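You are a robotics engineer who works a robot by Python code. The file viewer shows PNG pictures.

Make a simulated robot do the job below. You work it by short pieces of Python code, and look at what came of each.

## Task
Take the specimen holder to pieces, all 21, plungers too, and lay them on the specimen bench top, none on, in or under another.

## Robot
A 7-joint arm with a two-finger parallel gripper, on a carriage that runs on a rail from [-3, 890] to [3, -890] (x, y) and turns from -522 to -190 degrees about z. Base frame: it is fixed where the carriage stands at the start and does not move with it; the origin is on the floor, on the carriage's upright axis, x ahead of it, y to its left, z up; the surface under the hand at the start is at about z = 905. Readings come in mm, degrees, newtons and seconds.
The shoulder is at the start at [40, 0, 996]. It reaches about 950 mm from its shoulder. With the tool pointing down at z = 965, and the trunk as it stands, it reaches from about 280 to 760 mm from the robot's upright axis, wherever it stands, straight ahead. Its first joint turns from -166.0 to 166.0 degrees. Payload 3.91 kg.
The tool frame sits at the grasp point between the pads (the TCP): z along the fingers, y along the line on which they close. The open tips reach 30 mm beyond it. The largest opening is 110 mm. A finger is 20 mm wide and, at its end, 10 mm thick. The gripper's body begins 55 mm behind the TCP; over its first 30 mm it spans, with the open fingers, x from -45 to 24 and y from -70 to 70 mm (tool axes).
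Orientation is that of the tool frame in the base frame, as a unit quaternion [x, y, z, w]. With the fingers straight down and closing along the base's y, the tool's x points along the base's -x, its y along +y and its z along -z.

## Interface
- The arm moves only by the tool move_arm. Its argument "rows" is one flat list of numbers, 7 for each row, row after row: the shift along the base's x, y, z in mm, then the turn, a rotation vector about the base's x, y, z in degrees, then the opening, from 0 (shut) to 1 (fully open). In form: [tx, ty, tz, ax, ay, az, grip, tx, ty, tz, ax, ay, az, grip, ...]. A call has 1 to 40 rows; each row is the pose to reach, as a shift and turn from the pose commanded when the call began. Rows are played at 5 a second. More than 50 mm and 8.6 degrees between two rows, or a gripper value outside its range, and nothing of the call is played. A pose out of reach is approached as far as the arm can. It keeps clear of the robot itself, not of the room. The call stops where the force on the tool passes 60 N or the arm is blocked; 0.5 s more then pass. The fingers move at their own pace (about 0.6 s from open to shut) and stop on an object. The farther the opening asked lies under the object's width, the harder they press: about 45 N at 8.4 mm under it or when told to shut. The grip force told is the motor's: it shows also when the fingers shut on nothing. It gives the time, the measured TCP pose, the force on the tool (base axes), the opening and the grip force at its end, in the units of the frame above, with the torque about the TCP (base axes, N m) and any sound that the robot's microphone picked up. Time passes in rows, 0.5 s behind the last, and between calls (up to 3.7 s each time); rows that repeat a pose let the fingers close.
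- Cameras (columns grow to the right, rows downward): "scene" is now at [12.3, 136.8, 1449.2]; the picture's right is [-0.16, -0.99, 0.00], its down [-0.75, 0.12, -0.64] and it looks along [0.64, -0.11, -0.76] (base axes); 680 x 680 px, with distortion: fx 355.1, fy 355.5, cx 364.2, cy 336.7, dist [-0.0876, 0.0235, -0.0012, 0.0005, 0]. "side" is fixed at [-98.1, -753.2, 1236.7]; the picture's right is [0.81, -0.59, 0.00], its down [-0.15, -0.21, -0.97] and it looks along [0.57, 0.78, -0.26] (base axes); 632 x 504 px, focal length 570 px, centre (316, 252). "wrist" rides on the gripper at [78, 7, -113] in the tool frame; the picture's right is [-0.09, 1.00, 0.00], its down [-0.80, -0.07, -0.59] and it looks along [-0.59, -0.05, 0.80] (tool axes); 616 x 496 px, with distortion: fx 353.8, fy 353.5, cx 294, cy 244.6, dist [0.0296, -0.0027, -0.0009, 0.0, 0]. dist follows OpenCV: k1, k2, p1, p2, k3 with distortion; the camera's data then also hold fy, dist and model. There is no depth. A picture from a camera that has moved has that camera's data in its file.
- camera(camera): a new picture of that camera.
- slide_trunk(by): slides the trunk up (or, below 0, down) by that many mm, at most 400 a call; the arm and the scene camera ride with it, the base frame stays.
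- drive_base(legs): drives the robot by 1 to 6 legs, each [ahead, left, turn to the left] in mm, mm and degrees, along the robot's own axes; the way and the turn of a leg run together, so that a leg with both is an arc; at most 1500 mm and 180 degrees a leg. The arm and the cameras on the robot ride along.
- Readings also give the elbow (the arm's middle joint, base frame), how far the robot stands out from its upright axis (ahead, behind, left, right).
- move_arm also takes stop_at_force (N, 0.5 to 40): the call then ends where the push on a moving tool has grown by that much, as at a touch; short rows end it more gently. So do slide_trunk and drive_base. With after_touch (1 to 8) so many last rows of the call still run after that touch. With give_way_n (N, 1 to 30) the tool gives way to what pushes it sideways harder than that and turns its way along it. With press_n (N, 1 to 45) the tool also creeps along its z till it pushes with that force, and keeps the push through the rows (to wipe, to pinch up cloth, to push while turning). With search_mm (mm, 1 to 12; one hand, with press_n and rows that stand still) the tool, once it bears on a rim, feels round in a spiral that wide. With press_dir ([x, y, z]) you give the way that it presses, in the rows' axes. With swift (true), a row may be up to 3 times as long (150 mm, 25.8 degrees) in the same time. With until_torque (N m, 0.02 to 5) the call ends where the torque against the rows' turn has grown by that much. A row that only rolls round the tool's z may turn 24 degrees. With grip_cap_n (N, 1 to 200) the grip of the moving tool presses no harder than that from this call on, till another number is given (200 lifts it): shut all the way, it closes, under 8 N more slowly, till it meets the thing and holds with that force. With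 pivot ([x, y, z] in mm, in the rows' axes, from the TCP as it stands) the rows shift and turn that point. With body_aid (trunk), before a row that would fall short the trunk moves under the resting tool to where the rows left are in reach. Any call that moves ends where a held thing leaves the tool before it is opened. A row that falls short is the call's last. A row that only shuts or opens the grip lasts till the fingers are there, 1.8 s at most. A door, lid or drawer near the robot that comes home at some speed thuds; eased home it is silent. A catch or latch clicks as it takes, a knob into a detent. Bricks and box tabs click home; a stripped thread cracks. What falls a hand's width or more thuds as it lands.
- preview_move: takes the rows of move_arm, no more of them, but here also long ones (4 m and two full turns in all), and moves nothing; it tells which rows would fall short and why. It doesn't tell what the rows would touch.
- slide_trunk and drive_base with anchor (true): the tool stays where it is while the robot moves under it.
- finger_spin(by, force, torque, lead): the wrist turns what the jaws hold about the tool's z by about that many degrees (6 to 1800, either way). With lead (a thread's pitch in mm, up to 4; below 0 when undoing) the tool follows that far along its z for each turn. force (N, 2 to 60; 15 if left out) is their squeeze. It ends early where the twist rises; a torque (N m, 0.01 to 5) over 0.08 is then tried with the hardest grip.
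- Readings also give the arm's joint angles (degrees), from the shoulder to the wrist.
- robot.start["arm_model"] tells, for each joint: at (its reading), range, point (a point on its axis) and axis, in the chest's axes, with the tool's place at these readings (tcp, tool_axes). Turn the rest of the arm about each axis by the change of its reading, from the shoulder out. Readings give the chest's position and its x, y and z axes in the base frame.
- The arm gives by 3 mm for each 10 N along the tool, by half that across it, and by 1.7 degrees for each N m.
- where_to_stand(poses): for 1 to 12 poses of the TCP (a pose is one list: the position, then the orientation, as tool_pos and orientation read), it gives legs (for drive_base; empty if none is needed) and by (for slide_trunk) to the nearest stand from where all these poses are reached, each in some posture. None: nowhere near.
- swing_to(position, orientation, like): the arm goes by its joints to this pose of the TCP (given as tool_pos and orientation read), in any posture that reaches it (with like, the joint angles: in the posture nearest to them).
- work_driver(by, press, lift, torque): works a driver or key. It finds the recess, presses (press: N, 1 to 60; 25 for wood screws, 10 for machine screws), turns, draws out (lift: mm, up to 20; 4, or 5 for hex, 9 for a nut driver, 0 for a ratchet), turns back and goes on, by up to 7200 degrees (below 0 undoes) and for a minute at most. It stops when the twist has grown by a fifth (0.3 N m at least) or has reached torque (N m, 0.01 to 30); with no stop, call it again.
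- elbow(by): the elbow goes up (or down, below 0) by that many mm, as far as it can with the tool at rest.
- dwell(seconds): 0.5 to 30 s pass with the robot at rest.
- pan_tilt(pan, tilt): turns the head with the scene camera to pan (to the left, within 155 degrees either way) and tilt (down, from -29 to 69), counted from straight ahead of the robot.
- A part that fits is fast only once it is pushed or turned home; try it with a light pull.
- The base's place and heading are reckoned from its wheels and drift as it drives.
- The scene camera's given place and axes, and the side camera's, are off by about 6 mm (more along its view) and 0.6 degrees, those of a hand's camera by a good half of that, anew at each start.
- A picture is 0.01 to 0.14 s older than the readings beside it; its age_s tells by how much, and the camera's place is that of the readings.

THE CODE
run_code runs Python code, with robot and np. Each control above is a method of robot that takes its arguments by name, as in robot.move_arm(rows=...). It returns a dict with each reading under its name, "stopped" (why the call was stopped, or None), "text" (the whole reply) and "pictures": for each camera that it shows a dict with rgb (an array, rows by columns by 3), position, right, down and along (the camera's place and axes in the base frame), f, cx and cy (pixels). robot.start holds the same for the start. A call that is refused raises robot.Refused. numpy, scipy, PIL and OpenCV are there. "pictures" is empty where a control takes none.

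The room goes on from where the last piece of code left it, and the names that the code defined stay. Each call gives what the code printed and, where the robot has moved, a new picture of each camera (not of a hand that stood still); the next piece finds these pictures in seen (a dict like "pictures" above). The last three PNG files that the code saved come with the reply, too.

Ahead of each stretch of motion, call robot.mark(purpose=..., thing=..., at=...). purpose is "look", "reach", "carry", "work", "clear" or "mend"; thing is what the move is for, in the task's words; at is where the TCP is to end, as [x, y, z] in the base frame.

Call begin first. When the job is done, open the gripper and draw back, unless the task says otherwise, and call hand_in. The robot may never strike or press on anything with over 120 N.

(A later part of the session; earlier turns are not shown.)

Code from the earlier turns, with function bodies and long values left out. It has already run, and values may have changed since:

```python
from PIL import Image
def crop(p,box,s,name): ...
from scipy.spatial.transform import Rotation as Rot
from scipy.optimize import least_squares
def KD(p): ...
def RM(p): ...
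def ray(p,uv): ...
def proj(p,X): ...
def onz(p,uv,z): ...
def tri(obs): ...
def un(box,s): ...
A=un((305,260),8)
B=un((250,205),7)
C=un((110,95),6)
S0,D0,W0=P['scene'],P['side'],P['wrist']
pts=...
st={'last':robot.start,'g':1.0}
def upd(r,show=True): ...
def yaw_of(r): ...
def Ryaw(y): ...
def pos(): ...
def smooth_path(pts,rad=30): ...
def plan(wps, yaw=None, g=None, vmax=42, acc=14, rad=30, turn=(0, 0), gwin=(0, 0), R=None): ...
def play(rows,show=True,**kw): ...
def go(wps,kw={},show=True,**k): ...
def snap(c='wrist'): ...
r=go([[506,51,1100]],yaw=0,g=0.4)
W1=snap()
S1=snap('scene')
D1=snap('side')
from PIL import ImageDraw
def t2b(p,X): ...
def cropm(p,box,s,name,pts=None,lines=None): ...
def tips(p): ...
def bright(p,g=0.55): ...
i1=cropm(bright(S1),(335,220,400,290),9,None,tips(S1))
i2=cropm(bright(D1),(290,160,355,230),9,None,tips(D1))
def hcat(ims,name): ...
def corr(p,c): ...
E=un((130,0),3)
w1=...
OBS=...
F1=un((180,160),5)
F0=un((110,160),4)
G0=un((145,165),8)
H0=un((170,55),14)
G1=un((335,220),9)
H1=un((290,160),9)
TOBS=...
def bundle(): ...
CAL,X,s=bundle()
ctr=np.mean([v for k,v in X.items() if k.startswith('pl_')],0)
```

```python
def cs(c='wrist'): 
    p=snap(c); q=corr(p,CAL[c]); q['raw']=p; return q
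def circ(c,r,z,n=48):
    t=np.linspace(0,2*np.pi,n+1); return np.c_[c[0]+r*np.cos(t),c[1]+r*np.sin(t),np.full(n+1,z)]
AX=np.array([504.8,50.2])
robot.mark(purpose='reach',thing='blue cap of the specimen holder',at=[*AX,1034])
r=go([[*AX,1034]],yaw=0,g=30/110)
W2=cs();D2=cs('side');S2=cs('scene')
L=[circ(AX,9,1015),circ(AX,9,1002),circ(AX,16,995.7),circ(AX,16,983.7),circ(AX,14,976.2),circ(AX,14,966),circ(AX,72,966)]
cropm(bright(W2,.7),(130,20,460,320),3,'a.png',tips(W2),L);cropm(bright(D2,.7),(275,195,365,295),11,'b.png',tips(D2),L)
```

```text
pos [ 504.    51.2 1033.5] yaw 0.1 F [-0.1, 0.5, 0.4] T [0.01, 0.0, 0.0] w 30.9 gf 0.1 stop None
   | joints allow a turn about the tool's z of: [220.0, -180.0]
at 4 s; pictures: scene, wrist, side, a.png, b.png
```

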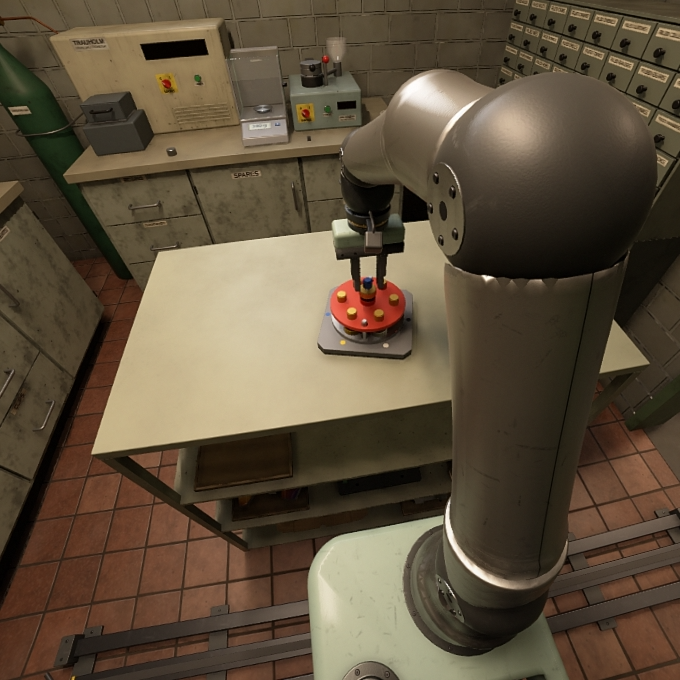

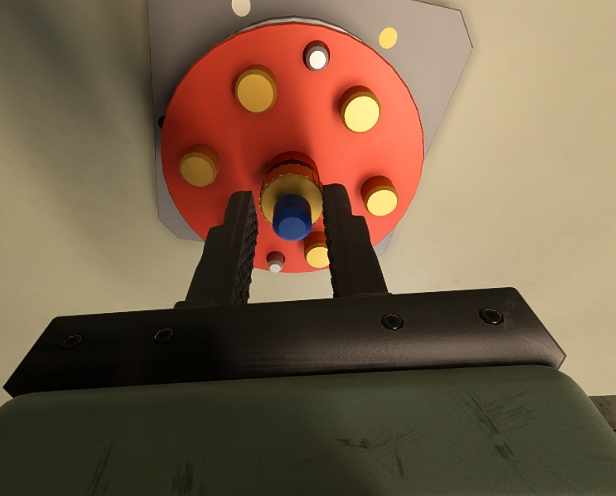

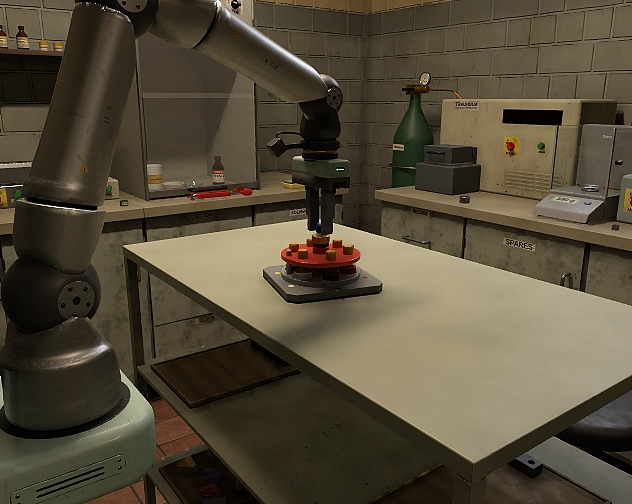

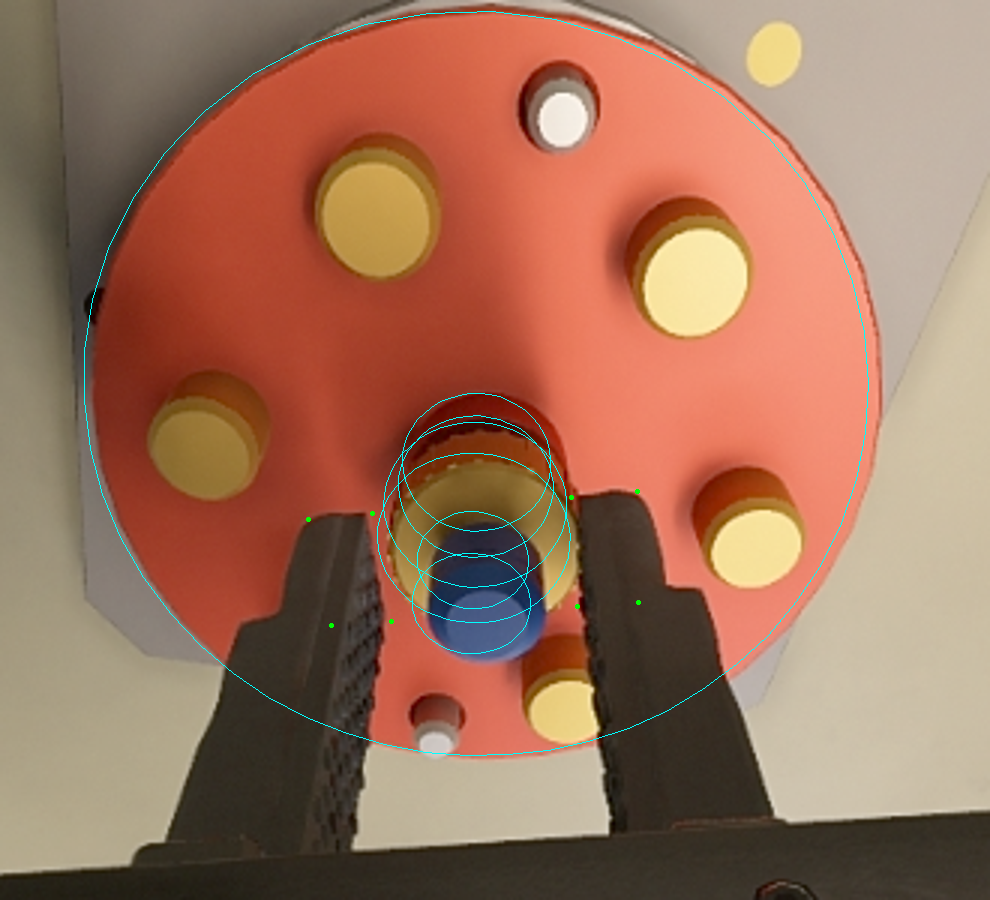

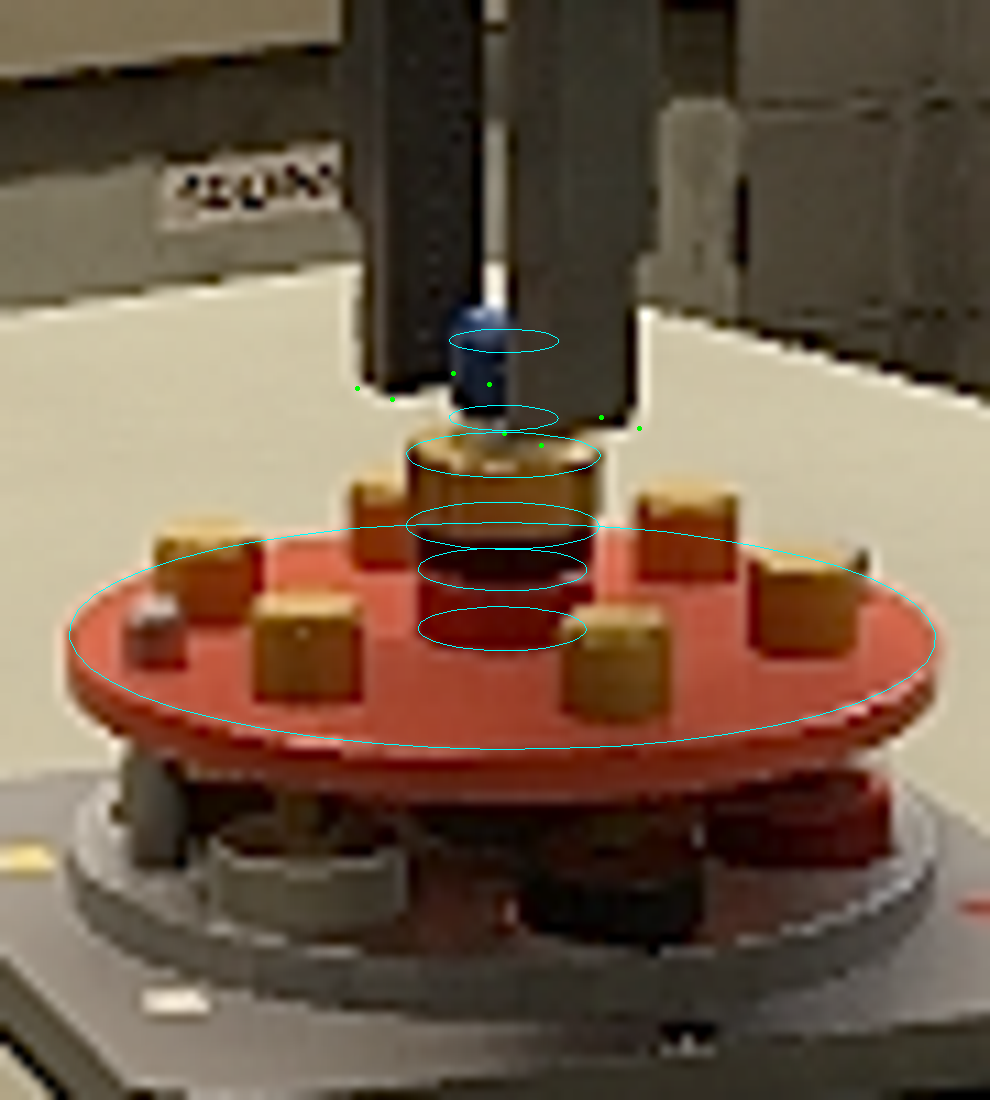

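```python
E2=un((130,20),3)
for k,uv in {'cap':(485,619),'pl_yellow':(695,282),'pl_white':(375,219),'pl_black':(203,454),'pl_blue':(754,548),'pin_near':(561,120),'pin_far':(435,744),'dot_y':(774,54)}.items():
    OBS.append(('wrist',W2['raw'],k,E2(*uv),0.5))
TOBS+=[('wrist',W2['raw'],(1,-1),E2(364,515),.6),('wrist',W2['raw'],(1,1),E2(580,496),.6)]
def bundle():
    names=sorted({o[2] for o in OBS}); ci={'scene':0,'side':6,'wrist':12}
    keys=sorted({tuple(o[1]['tcp']) for o in OBS+TOBS if 'tcp' in o[1]}); nk=len(keys)
    x0=np.r_[np.zeros(18),10,30,0,np.zeros(7*nk),np.concatenate([tri([(o[1],o[3]) for o in OBS if o[2]==n])[0] for n in names])]
    def res(x):
        N=dict(zip(keys,x[21:21+7*nk].reshape(-1,7)));X=dict(zip(names,x[21+7*nk:].reshape(-1,3))); r=[];cache={}
        def cc(cam,p):
            if id(p) not in cache: cache[id(p)]=corr(p,x[ci[cam]:ci[cam]+6])
            return cache[id(p)]
        for cam,p,n,uv,s in OBS:
            Y=X[n]
            if cam=='wrist':
                e=N[tuple(p['tcp'])]; Y=Rot.from_rotvec(-e[3:6],degrees=True).apply(Y-p['tcp']-e[:3])+p['tcp']
            r+=list((proj(cc(cam,p),Y)[0]-uv)/s)
        for cam,p,(a,b),uv,s in TOBS:
            e=N[tuple(p['tcp'])];Y=t2b(p,[a*x[18],b*((p['w']+e[6])/2+x[20]),x[19]])
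            if cam!='wrist': Y=Y+e[:3]
            r+=list((proj(cc(cam,p),Y)[0]-uv)/s)
        r+=list(x[:18]/np.array([4,4,7,.5,.5,.5]*2+[2.5,2.5,4,.3,.3,.3]))+[(x[18]-10)/.7,(x[19]-30)/.5,x[20]/.5]
        for e in N.values(): r+=list(e/np.array([.5,.5,.5,.15,.15,.15,.5]))
        zs=np.array([X[n][2] for n in names if n.startswith('pl_')]); r+=list((zs-zs.mean())/.5)
        zs=np.array([X[n][2] for n in names if n.startswith('dot_')]); r+=list((zs-zs.mean())/.1)
        r+=[(X['c1'][2]-X['c2'][2])/.3,(X['c1'][2]-905)/3]
        return np.array(r)
    s=least_squares(res,x0,loss='soft_l1',f_scale=1.5)
    CAL={k:s.x[i:i+6] for k,i in ci.items()}
    with np.printoptions(precision=2): print(CAL,s.x[18:21],'rms',np.sqrt(np.mean(s.fun**2)));print(np.array(keys));print(s.x[21:21+7*nk].reshape(-1,7))
    return CAL,dict(zip(names,s.x[21+7*nk:].reshape(-1,3))),s
CAL,X,s=bundle()
for k,v in X.items(): print(k,v)
ctr=np.mean([v for k,v in X.items() if k.startswith('pl_')],0);print(ctr)
for p in (W0,W1,W2['raw']):
    Rt=Rot.from_quat(p['q']).inv()
    with np.printoptions(precision=4): print(Rt.apply(p['position']-p['tcp']),Rt.apply(p['along']),p['q'])
print(s.fun)
```

```text
{'scene': array([-1.72,  4.52,  8.23, -0.53,  0.08, -0.69]), 'side': array([ 1.95, -0.34, -0.01, -0.05,  0.  ,  0.26]), 'wrist': array([ 1.42, -2.8 , -6.4 , -0.16, -0.05, -0.12])} [10.03 29.93  1.06] rms 0.7758962382318632
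[[ 366.7  211.8 1285.8]
 [ 504.    51.2 1033.5]
 [ 507.2   50.3 1100.6]]
[[ 0.17  0.04  0.    0.01  0.01  0.01  0.07]
 [-0.16 -0.87 -0.15 -0.03  0.05 -0.    0.23]
 [-0.02  0.71  0.23  0.12 -0.07  0.04  0.01]]
c1 [300.7 543.9 904.3]
c2 [854.6 544.7 904.3]
cap [ 505.2   51.3 1018.3]
dot_b [527.7 129.4 922.2]
dot_k [482.4 -27.6 922.2]
dot_w [426.   30.5 922.2]
dot_y [448.2 109.6 922.2]
pin_far [563.1  34.7 976.1]
pin_near [446.8  67.7 974.9]
pl_black [491.2   3.8 981.2]
pl_blue [518.3  98.9 981.1]
pl_far [552.7  63.5 981.2]
pl_red [539.5  15.8 981. ]
pl_white [456.6  39.  981.2]
pl_yellow [469.9  86.8 981.5]
[504.7  51.3 981.2]
[  78.117     8.4438 -113.1   ] [-0.5929 -0.0525  0.8036] [0.001 1.    0.    0.   ]
[  79.2771    7.2459 -111.5307] [-0.5932 -0.0533  0.8033] [0.    1.    0.002 0.001]
[  79.2841    7.8037 -113.7318] [-0.5918 -0.0529  0.8044] [-0.001  1.    -0.002  0.   ]
[ 0.3 -0.4  0.2  1.  -2.1  0.   0.   0.6 -0.1  0.4 -0.1 -0.4  0.2  0.9 -0.3 -0.1 -0.2  0.6 -0.9  1.1 -0.9 -0.1  0.2  0.7 -0.2  0.4 -1.1 -0.1  0.6 -0.3 -0.3
  0.4 -0.3  0.4  0.3  0.8  0.3 -0.5 -0.4 -0.2 -0.5 -0.2  0.6  0.2 -0.2  0.3  0.1 -0.7 -0.   0.6 -0.  -1.   1.   0.2  1.  -0.8  0.1 -0.3  0.6  0.2  0.4 -0.6
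  0.9 -0.7  0.7 -0.4  0.2  0.4  0.2 -1.3  0.7 -0.8  0.9  0.4 -0.1 -0.2 -0.6  1.  -0.4  0.6  0.5 -0.  -0.1  0.1  0.2  0.1  0.1  0.2 -0.  -0.4  0.  -0.  -0.
 -0.2  0.1 -0.4 -0.3  0.3 -0.   0.6 -0.6  0.   0.1  0.2 -0.1 -0.6  0.4  0.2 -0.1 -0.3 -0.  -0.8 -0.2  0.1  2.   2.9  1.   1.6  3.1  2.4 -2.7 -2.2 -0.  -1.2
 -2.  -3.2 -1.8 -0.3 -0.5  0.5  0.1 -0.6  0.7  0.2 -1.4 -0.4 -0.7 -0.4 -0.2 -0.5 -0.2 -0.2 -0.1 -0.2  0.7 -0.3  0.   0.3  0.4 -0.3 -0.1  0.3 -0.4  1.1  1.2
 -1.1  0.2 -1.4  0.5 -0.1 -0.  -0.1  0.   0.5  0.6 -1.1 -1.6 -0.5 -0.2 -0.4  0.  -0.1  2.1  0.3  0.1  0.   0.1  0.   0.1  0.1 -0.3 -1.7 -0.3 -0.2  0.4 -0.
  0.5 -0.   1.4  0.5  0.8 -0.5  0.2  0.  -0.  -0.1 -0.1 -0.3 -0.   0.6 -0.  -0.1  0.1  0.1  0.  -0.2]
at 4 s; pictures: none, as the robot has not moved
```

```python
AX=np.array([504.9,51.3])
r=play([[1.0,1.1,0,0,0,0,0.22],[1.0,1.1,0,0,0,0,0]])
robot.mark(purpose='work',thing='blue cap of the specimen holder',at=[*AX,1058])
r=play([[0,0,z,0,0,0,0] for z in (1,2,3.5,5,7,10,14,19,24)],stop_at_force=12)
W3=cs();D3=cs('side')
cropm(bright(W3,.7),(130,20,460,320),3,'a.png');cropm(bright(D3,.7),(275,195,365,295),11,'b.png')
```

```text
pos [ 505.4   52.3 1034.1] yaw 0.0 F [-1.2, -1.4, -0.1] T [-0.09, 0.03, 0.01] w 16.9 gf 45.4 stop None
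   | joints allow a turn about the tool's z of: [220.0, -180.0]
pos [ 504.8   53.1 1057.2] yaw 0.0 F [0.9, -0.4, -0.3] T [0.02, -0.02, 0.04] w 16.9 gf 45.2 stop None
   | joints allow a turn about the tool's z of: [220.0, -180.0]
   | heard: pop
at 7 s; pictures: scene, wrist, side, a.png, b.png
```

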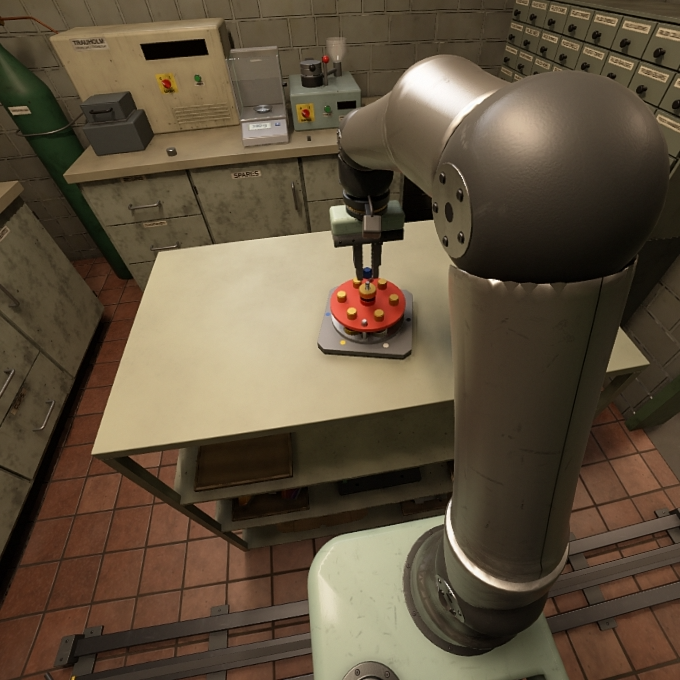

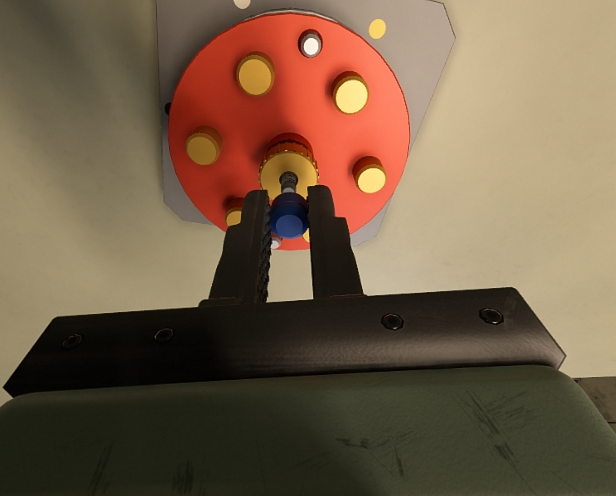

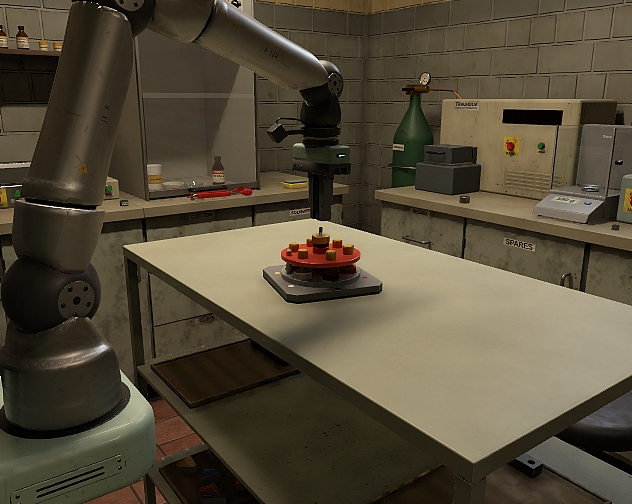

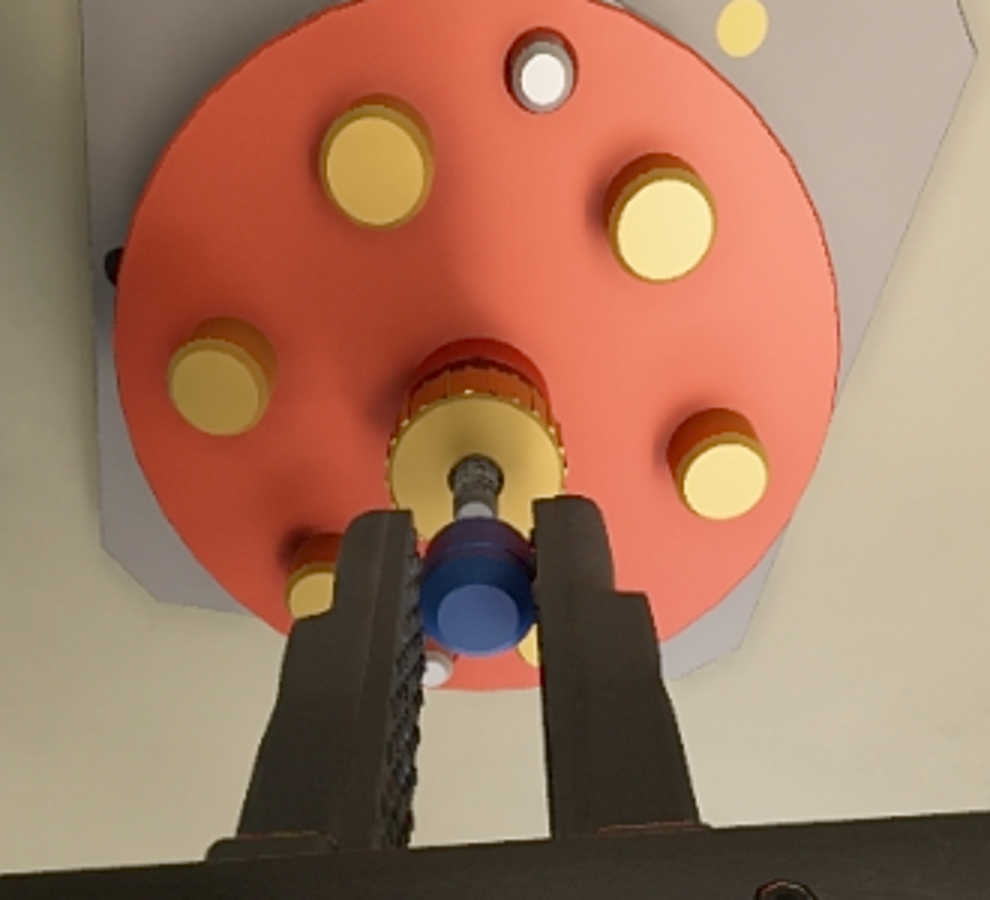

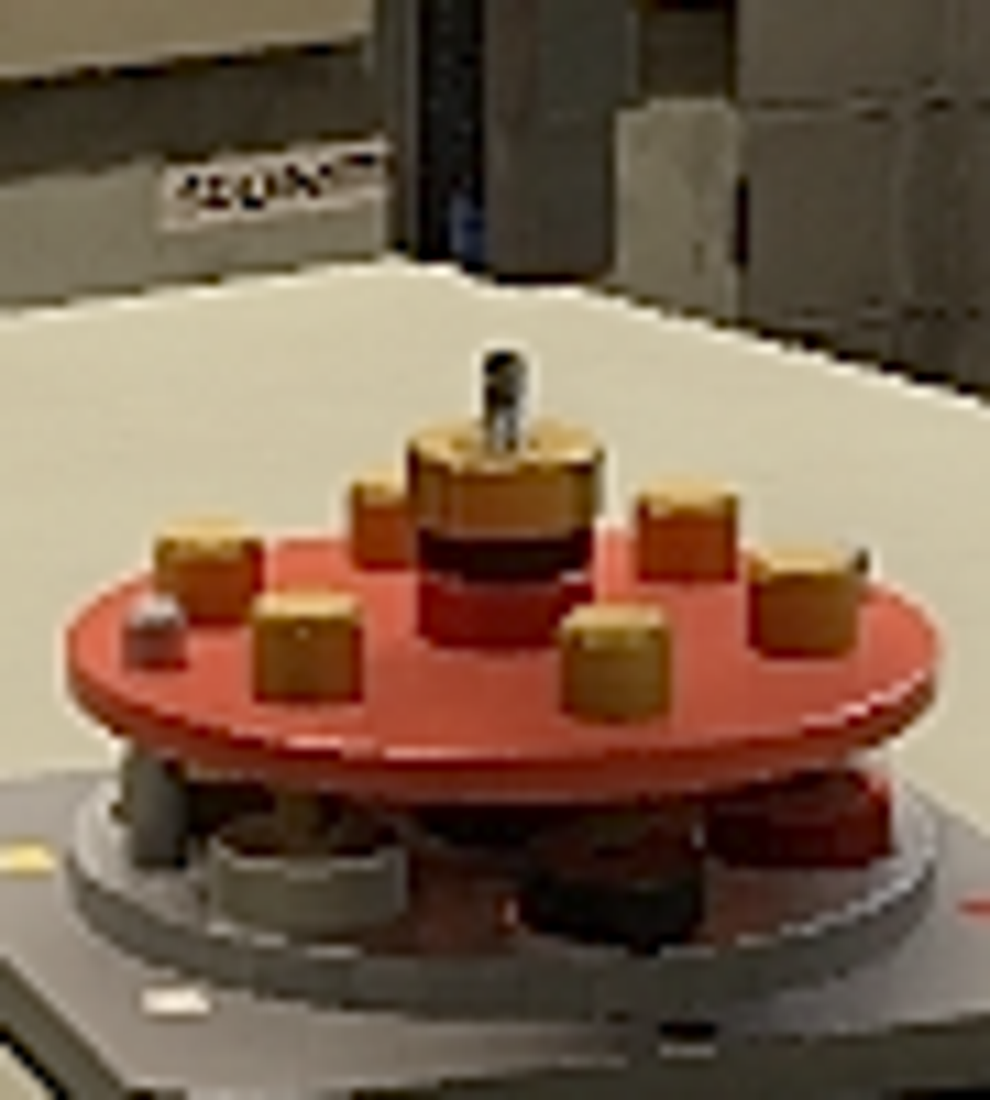

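```python
st['cmd']=np.array([505.2,52.2,1057.7]);st['R']=Ryaw(0)
def plan(wps,yaw=None,g=None,vmax=42,acc=14,rad=30,turn=(0,0),gwin=(0,0),R=None):
    p0=st['cmd']; out,s=smooth_path([p0]+list(wps),rad); L=s[-1]
    if yaw is not None: R=Ryaw(yaw)
    rv=np.zeros(3) if R is None else (R*st['R'].inv()).as_rotvec(degrees=True)
    ang=np.linalg.norm(rv); g0=st['g']; g1=g0 if g is None else g
    ss=np.linspace(0,L,2000); a,b=turn[0],L-turn[1]
    v=np.full_like(ss,vmax)
    if ang>0.01: v[(ss>=a)&(ss<=b)]=min(vmax,8.0*(b-a)/ang)
    ds=ss[1]-ss[0]; v[0]=v[-1]=0
    for i in range(1,len(v)): v[i]=min(v[i],np.sqrt(v[i-1]**2+2*acc*ds))
    for i in range(len(v)-2,-1,-1): v[i]=min(v[i],np.sqrt(v[i+1]**2+2*acc*0.6*ds))
    t=np.r_[0,np.cumsum(2*ds/(v[1:]+v[:-1]))]; n=max(1,int(np.ceil(t[-1])))
    rows=[]
    for k in range(1,n+1):
        sk=np.interp(t[-1]*k/n,t,ss)
        p=np.array([np.interp(sk,s,out[:,j]) for j in range(3)])
        f=np.clip((sk-a)/(b-a),0,1); fg=np.clip((sk-gwin[0])/(L-gwin[1]-gwin[0]),0,1)
        rows.append([*(p-p0),*(rv*f),g0+(g1-g0)*fg])
    return rows
def resync(r): st['cmd']=np.array(r['tool_pos'],float);st['R']=Rot.from_quat(r['orientation'])
def play(rows,show=True,**kw):
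    r=robot.move_arm(rows=[float(x) for row in rows for x in row],**kw)
    st['g']=rows[-1][6]
    c=st['cmd']+rows[-1][:3];R=Rot.from_rotvec(rows[-1][3:6],degrees=True)*st['R']
    e=np.array(r['tool_pos'])-c
    if r['stopped'] or np.linalg.norm(e)>6: resync(r)
    else:
        k=0.25 if np.linalg.norm(r['force'])<2.5 else 0
        st['cmd']=c+k*e; st['R']=Rot.from_rotvec(k*(Rot.from_quat(r['orientation'])*R.inv()).as_rotvec())*R
    return upd(r,show)
def upd(r,show=True):
    st['last']=r
    if show:
        print('pos',np.array(r['tool_pos']),'cmd',st['cmd'],'yaw %.1f'%yaw_of(r),'F',r['force'],'T',r.get('wrist_torque'),'w',r['width'],'gf',r['gripper_force'],'stop',r['stopped'])
        for l in r['text'].split('\n'):
            if not any(l.startswith(k) for k in ['clock','tool_pos','orientation','force:','wrist_torque','width','gripper_force','joint','elbow','trunk travel','robot x','stands out','chest','head pan']): print('   |',l[:400])
    return r
def grip(mm,**kw): return play([[0,0,0,0,0,0,mm/110]],**kw)
def touch(d=12,f=3,step=2): return play([[0,0,-z,0,0,0,st['g']] for z in np.arange(step,d+.1,step)],stop_at_force=f)
PL={}
T=[400,-115];PL['cap']=T
robot.mark(purpose='carry',thing='blue cap of the specimen holder',at=[*T,937])
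r=go([[*T,1058],[*T,943]],yaw=0,rad=70)
r=touch()
W4=cs();D4=cs('side')
def near(p,X,h,s,name=None,pts=None,lines=None,g=.7,hv=None):
    u,v=proj(p,X)[0].round().astype(int); hv=hv or h
    box=(u-h,v-hv,u+h,v+hv); print(name,'box',tuple(int(b) for b in box),'s',s)
    return cropm(bright(p,g),box,s,name,pts,lines)
near(D4,[*T,915],40,10,'a.png',tips(D4))
```

```text
pos [ 400.3 -115.6  942.6] cmd [ 400.1 -115.1  942.9] yaw 0.1 F [0.5, 1.0, 0.4] T [0.01, 0.0, -0.01] w 16.9 gf 45.0 stop None
pos [ 400.  -114.4  935.9] cmd [ 400.  -114.4  935.9] yaw 0.1 F [-0.6, 0.5, 0.2] T [0.0, 0.02, -0.02] w 16.9 gf 45.1 stop stopped in row 6: the force on the tool changed by as much as was asked; the commanded pose now lies on the row's line, as far along as the tool got
   | stopped in row 6: the force on the tool changed by as much as was asked; the commanded pose now lies on the row's line, as far along as the tool got
a.png box (290, 278, 370, 358) s 10
at 11 s; pictures: scene, wrist, side, a.png
```

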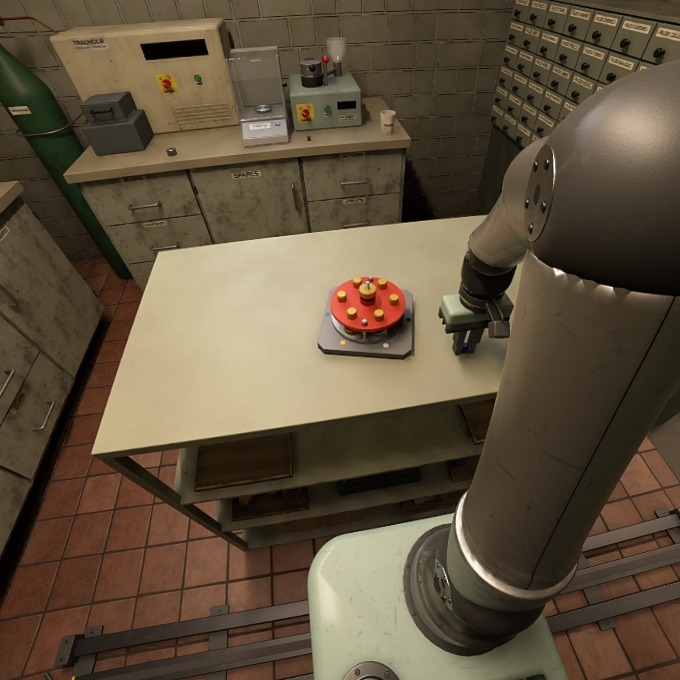

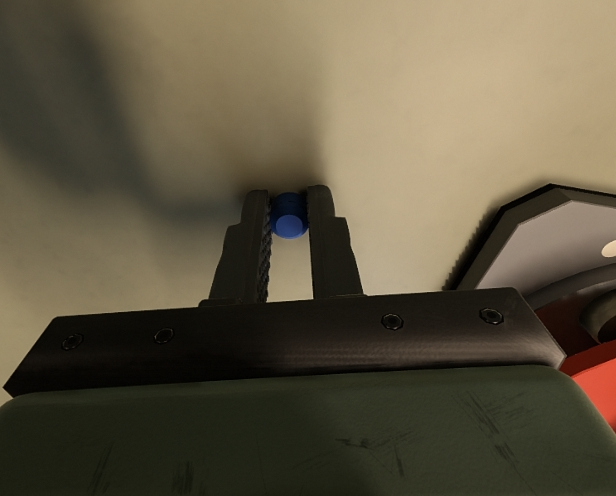

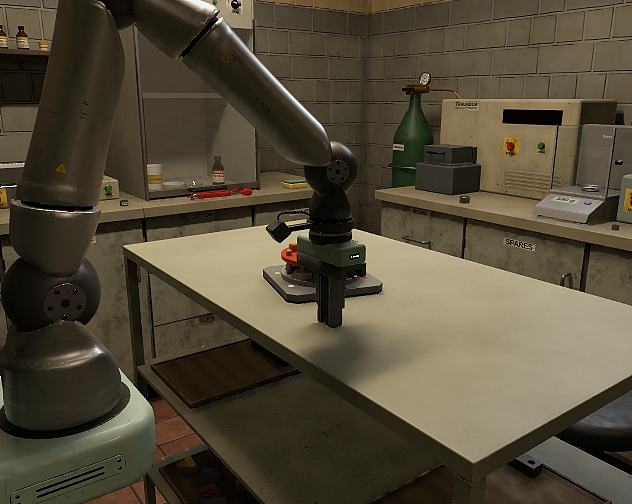

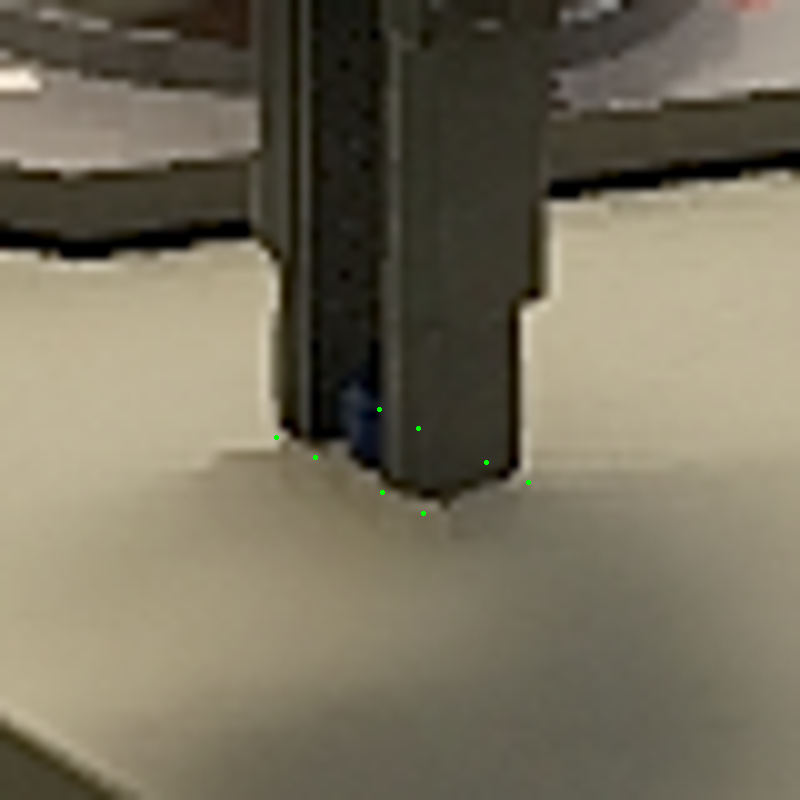

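```python
st['R']=Ryaw(0)
robot.mark(purpose='clear',thing='blue cap of the specimen holder',at=[*T,936])
r=grip(30)
robot.mark(purpose='reach',thing='knurled nut of the specimen holder',at=[*AX,1016])
r=go([[*T,1062],[*AX,1062],[*AX,1016]],yaw=0,g=44/110,rad=[70,22],gwin=(30,50))
W5=cs();D5=cs('side')
L=[circ(AX,16,996.3),circ(AX,4,1013),circ(AX,73,966.5)]
cropm(bright(W5,.7),(130,20,460,320),3,'a.png',tips(W5),L);cropm(bright(D5,.7),(275,195,365,335),8,'b.png',tips(D5))
```

```text
pos [ 400.3 -115.   936.7] cmd [ 400.1 -114.6  936.1] yaw 0.1 F [0.3, -0.2, 0.3] T [0.01, -0.01, -0.02] w 29.9 gf 0.0 stop None
   | mean force: [-0.27, 0.19, 0.17]
pos [ 505.5   51.6 1015.3] cmd [ 505.    51.4 1015.8] yaw 0.0 F [-0.4, -0.4, 0.3] T [0.0, -0.01, -0.03] w 43.7 gf 0.1 stop None
at 14 s; pictures: scene, wrist, side, a.png, b.png
```

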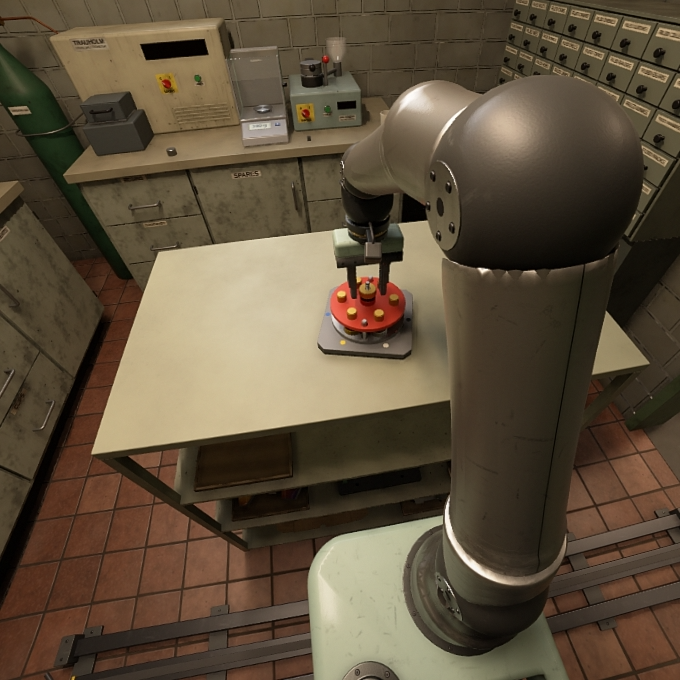

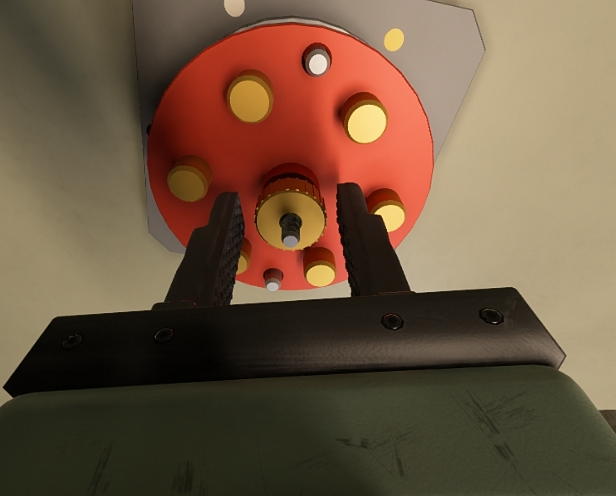

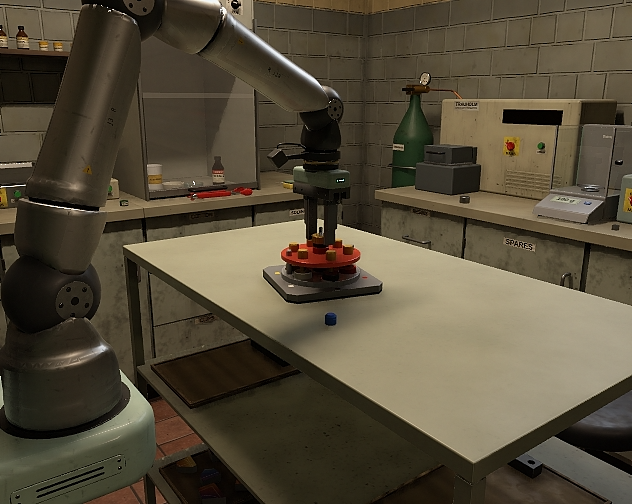

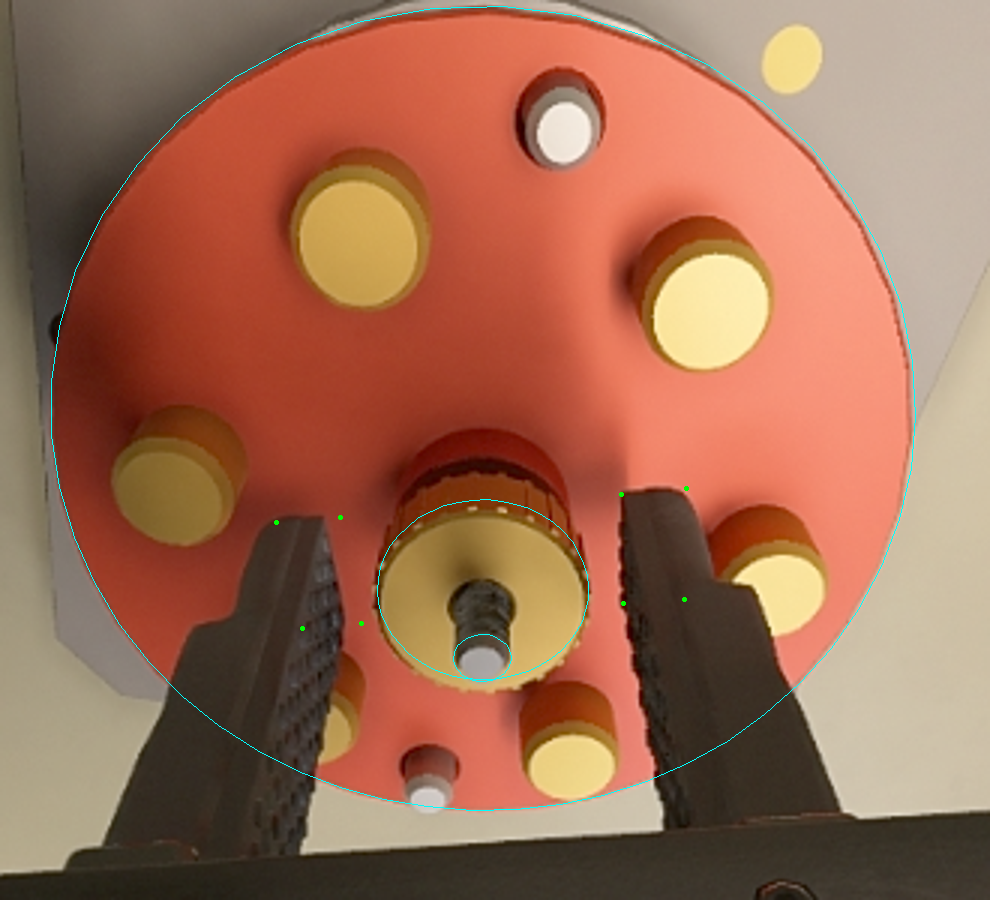

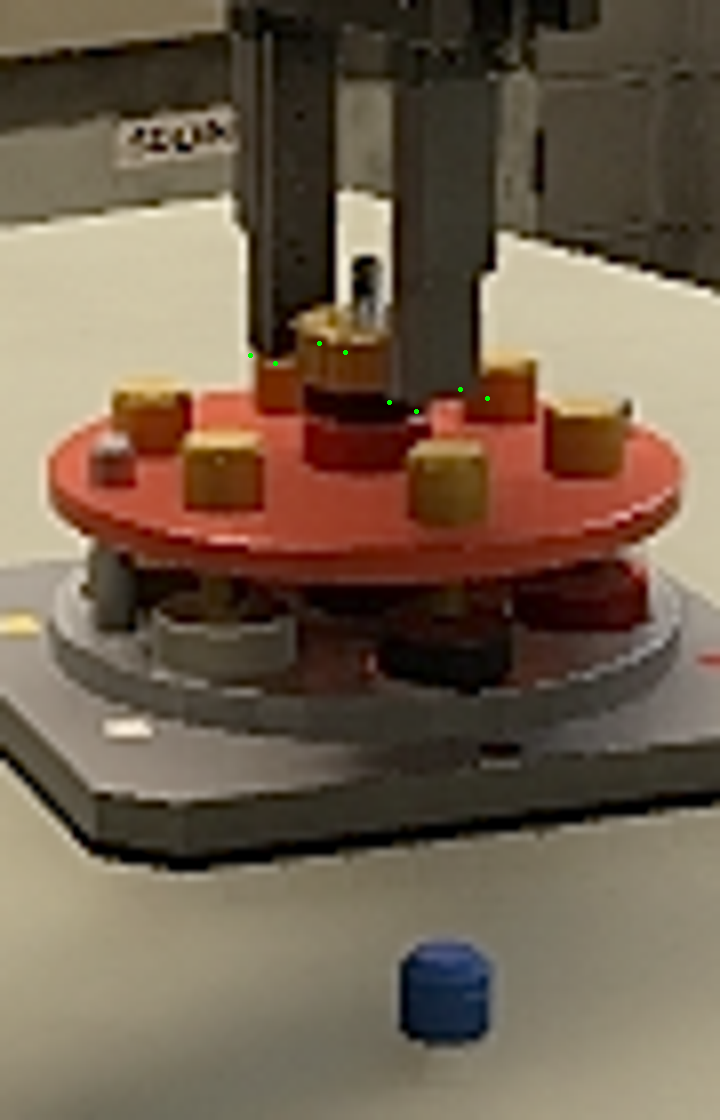

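```python
robot.mark(purpose='work',thing='knurled nut of the specimen holder',at=[*AX,1019])
r=robot.finger_spin(by=-720,force=25,lead=-1.25,torque=0.8); resync(r); upd(r)
W6=cs();D6=cs('side')
cropm(bright(W6,.7),(130,20,460,320),3,'a.png',tips(W6),L);cropm(bright(D6,.7),(275,195,365,335),8,'b.png',tips(D6))
```

```text
pos [ 505.9   52.1 1018.4] cmd [ 505.9   52.1 1018.4] yaw 0.5 F [0.2, -0.6, 0.1] T [0.02, 0.0, 0.03] w 48.1 gf 0.1 stop None
   | mean force: [-0.22, 0.32, -2.16]
   | fingers rolled: -720.0
   | strokes: 6
at 44 s; pictures: scene, wrist, side, a.png, b.png
```

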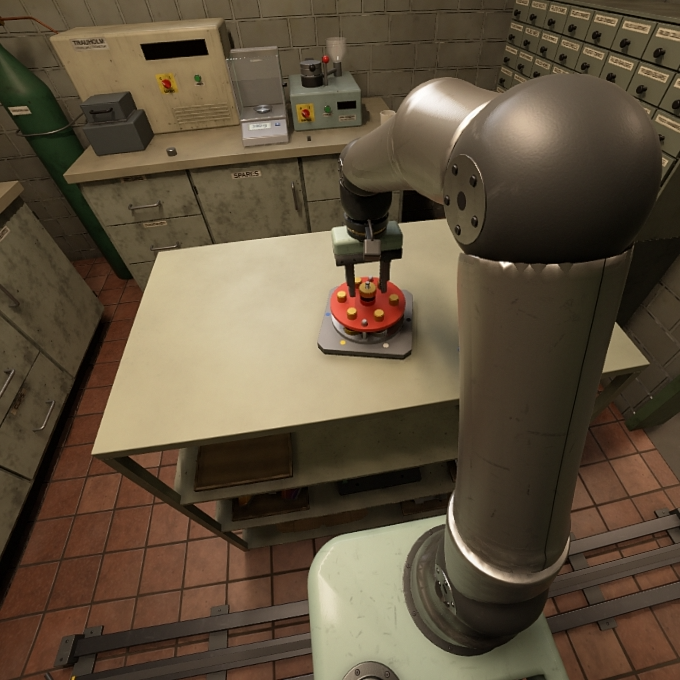

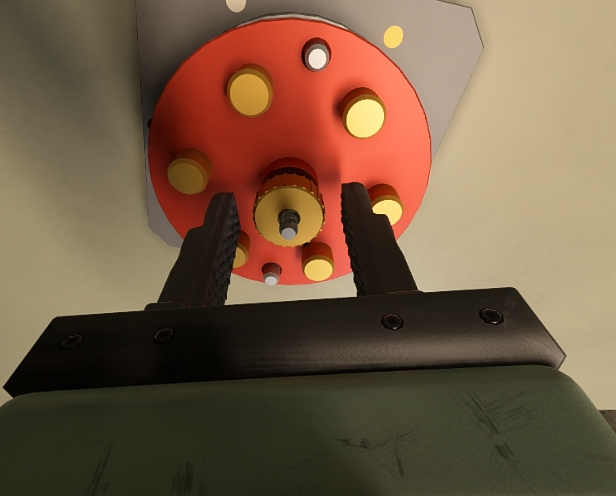

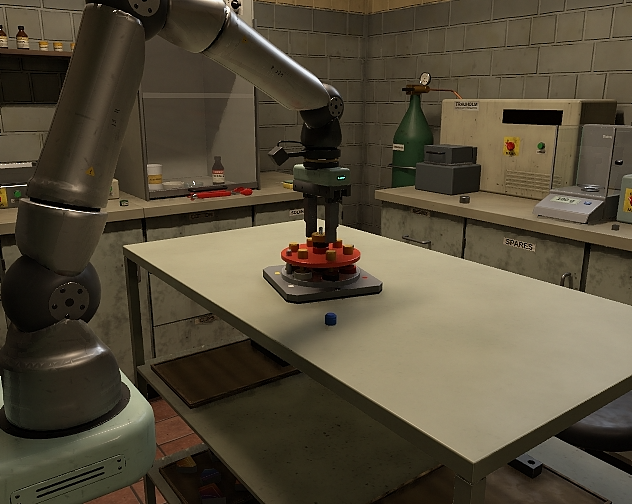

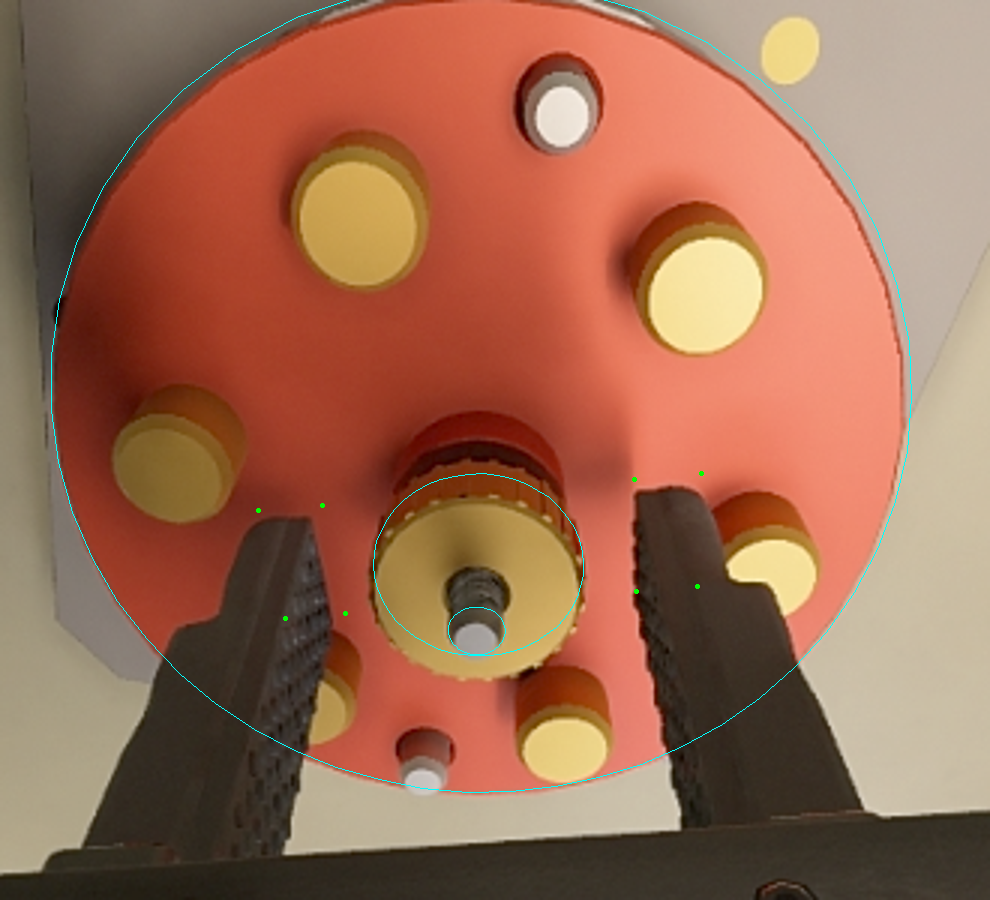

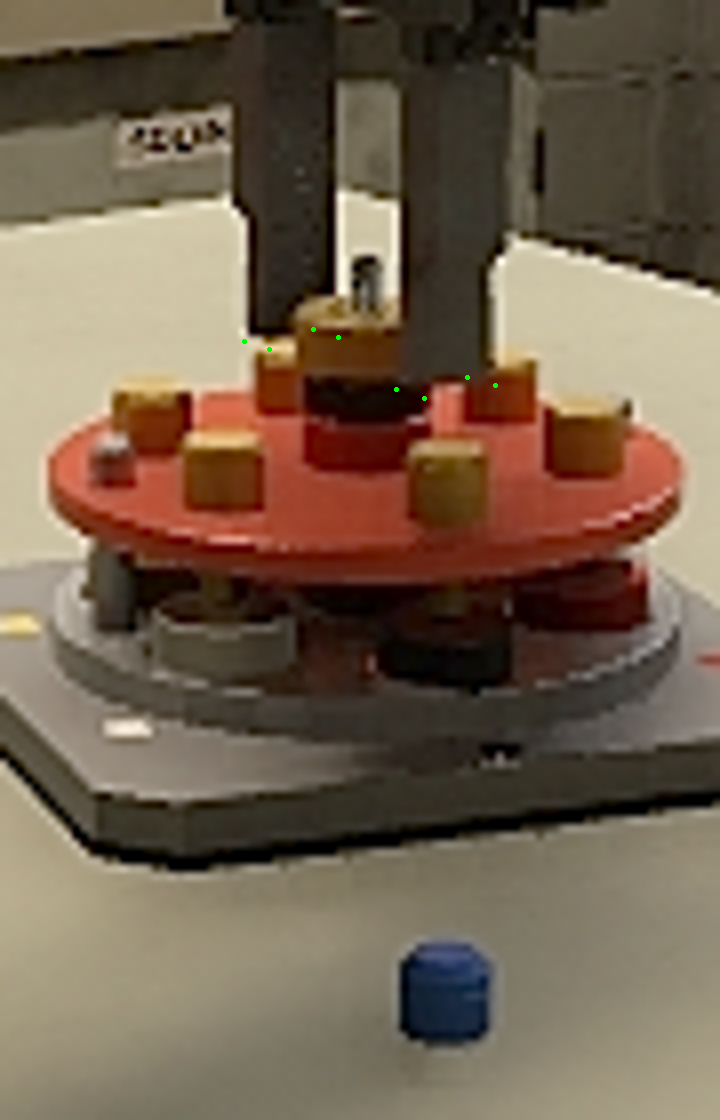

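```python
robot.mark(purpose='work',thing='knurled nut of the specimen holder',at=[*AX,1025])
r=robot.finger_spin(by=-1800,force=20,lead=-1.25); resync(r); upd(r)
W6=cs();D6=cs('side')
cropm(bright(W6,.7),(130,20,460,320),3,'a.png');cropm(bright(D6,.7),(275,185,365,295),9,'b.png')
```

```text
pos [ 507.    53.7 1027.1] cmd [ 507.    53.7 1027.1] yaw 170.5 F [-0.3, -0.2, -1.7] T [0.01, 0.03, 0.01] w 31.2 gf 17.4 stop it has come off its thread and is still held
   | fingers rolled: -1070.0
   | strokes: 7
   | stopped: it has come off its thread and is still held
at 87 s; pictures: scene, wrist, side, a.png, b.png
```

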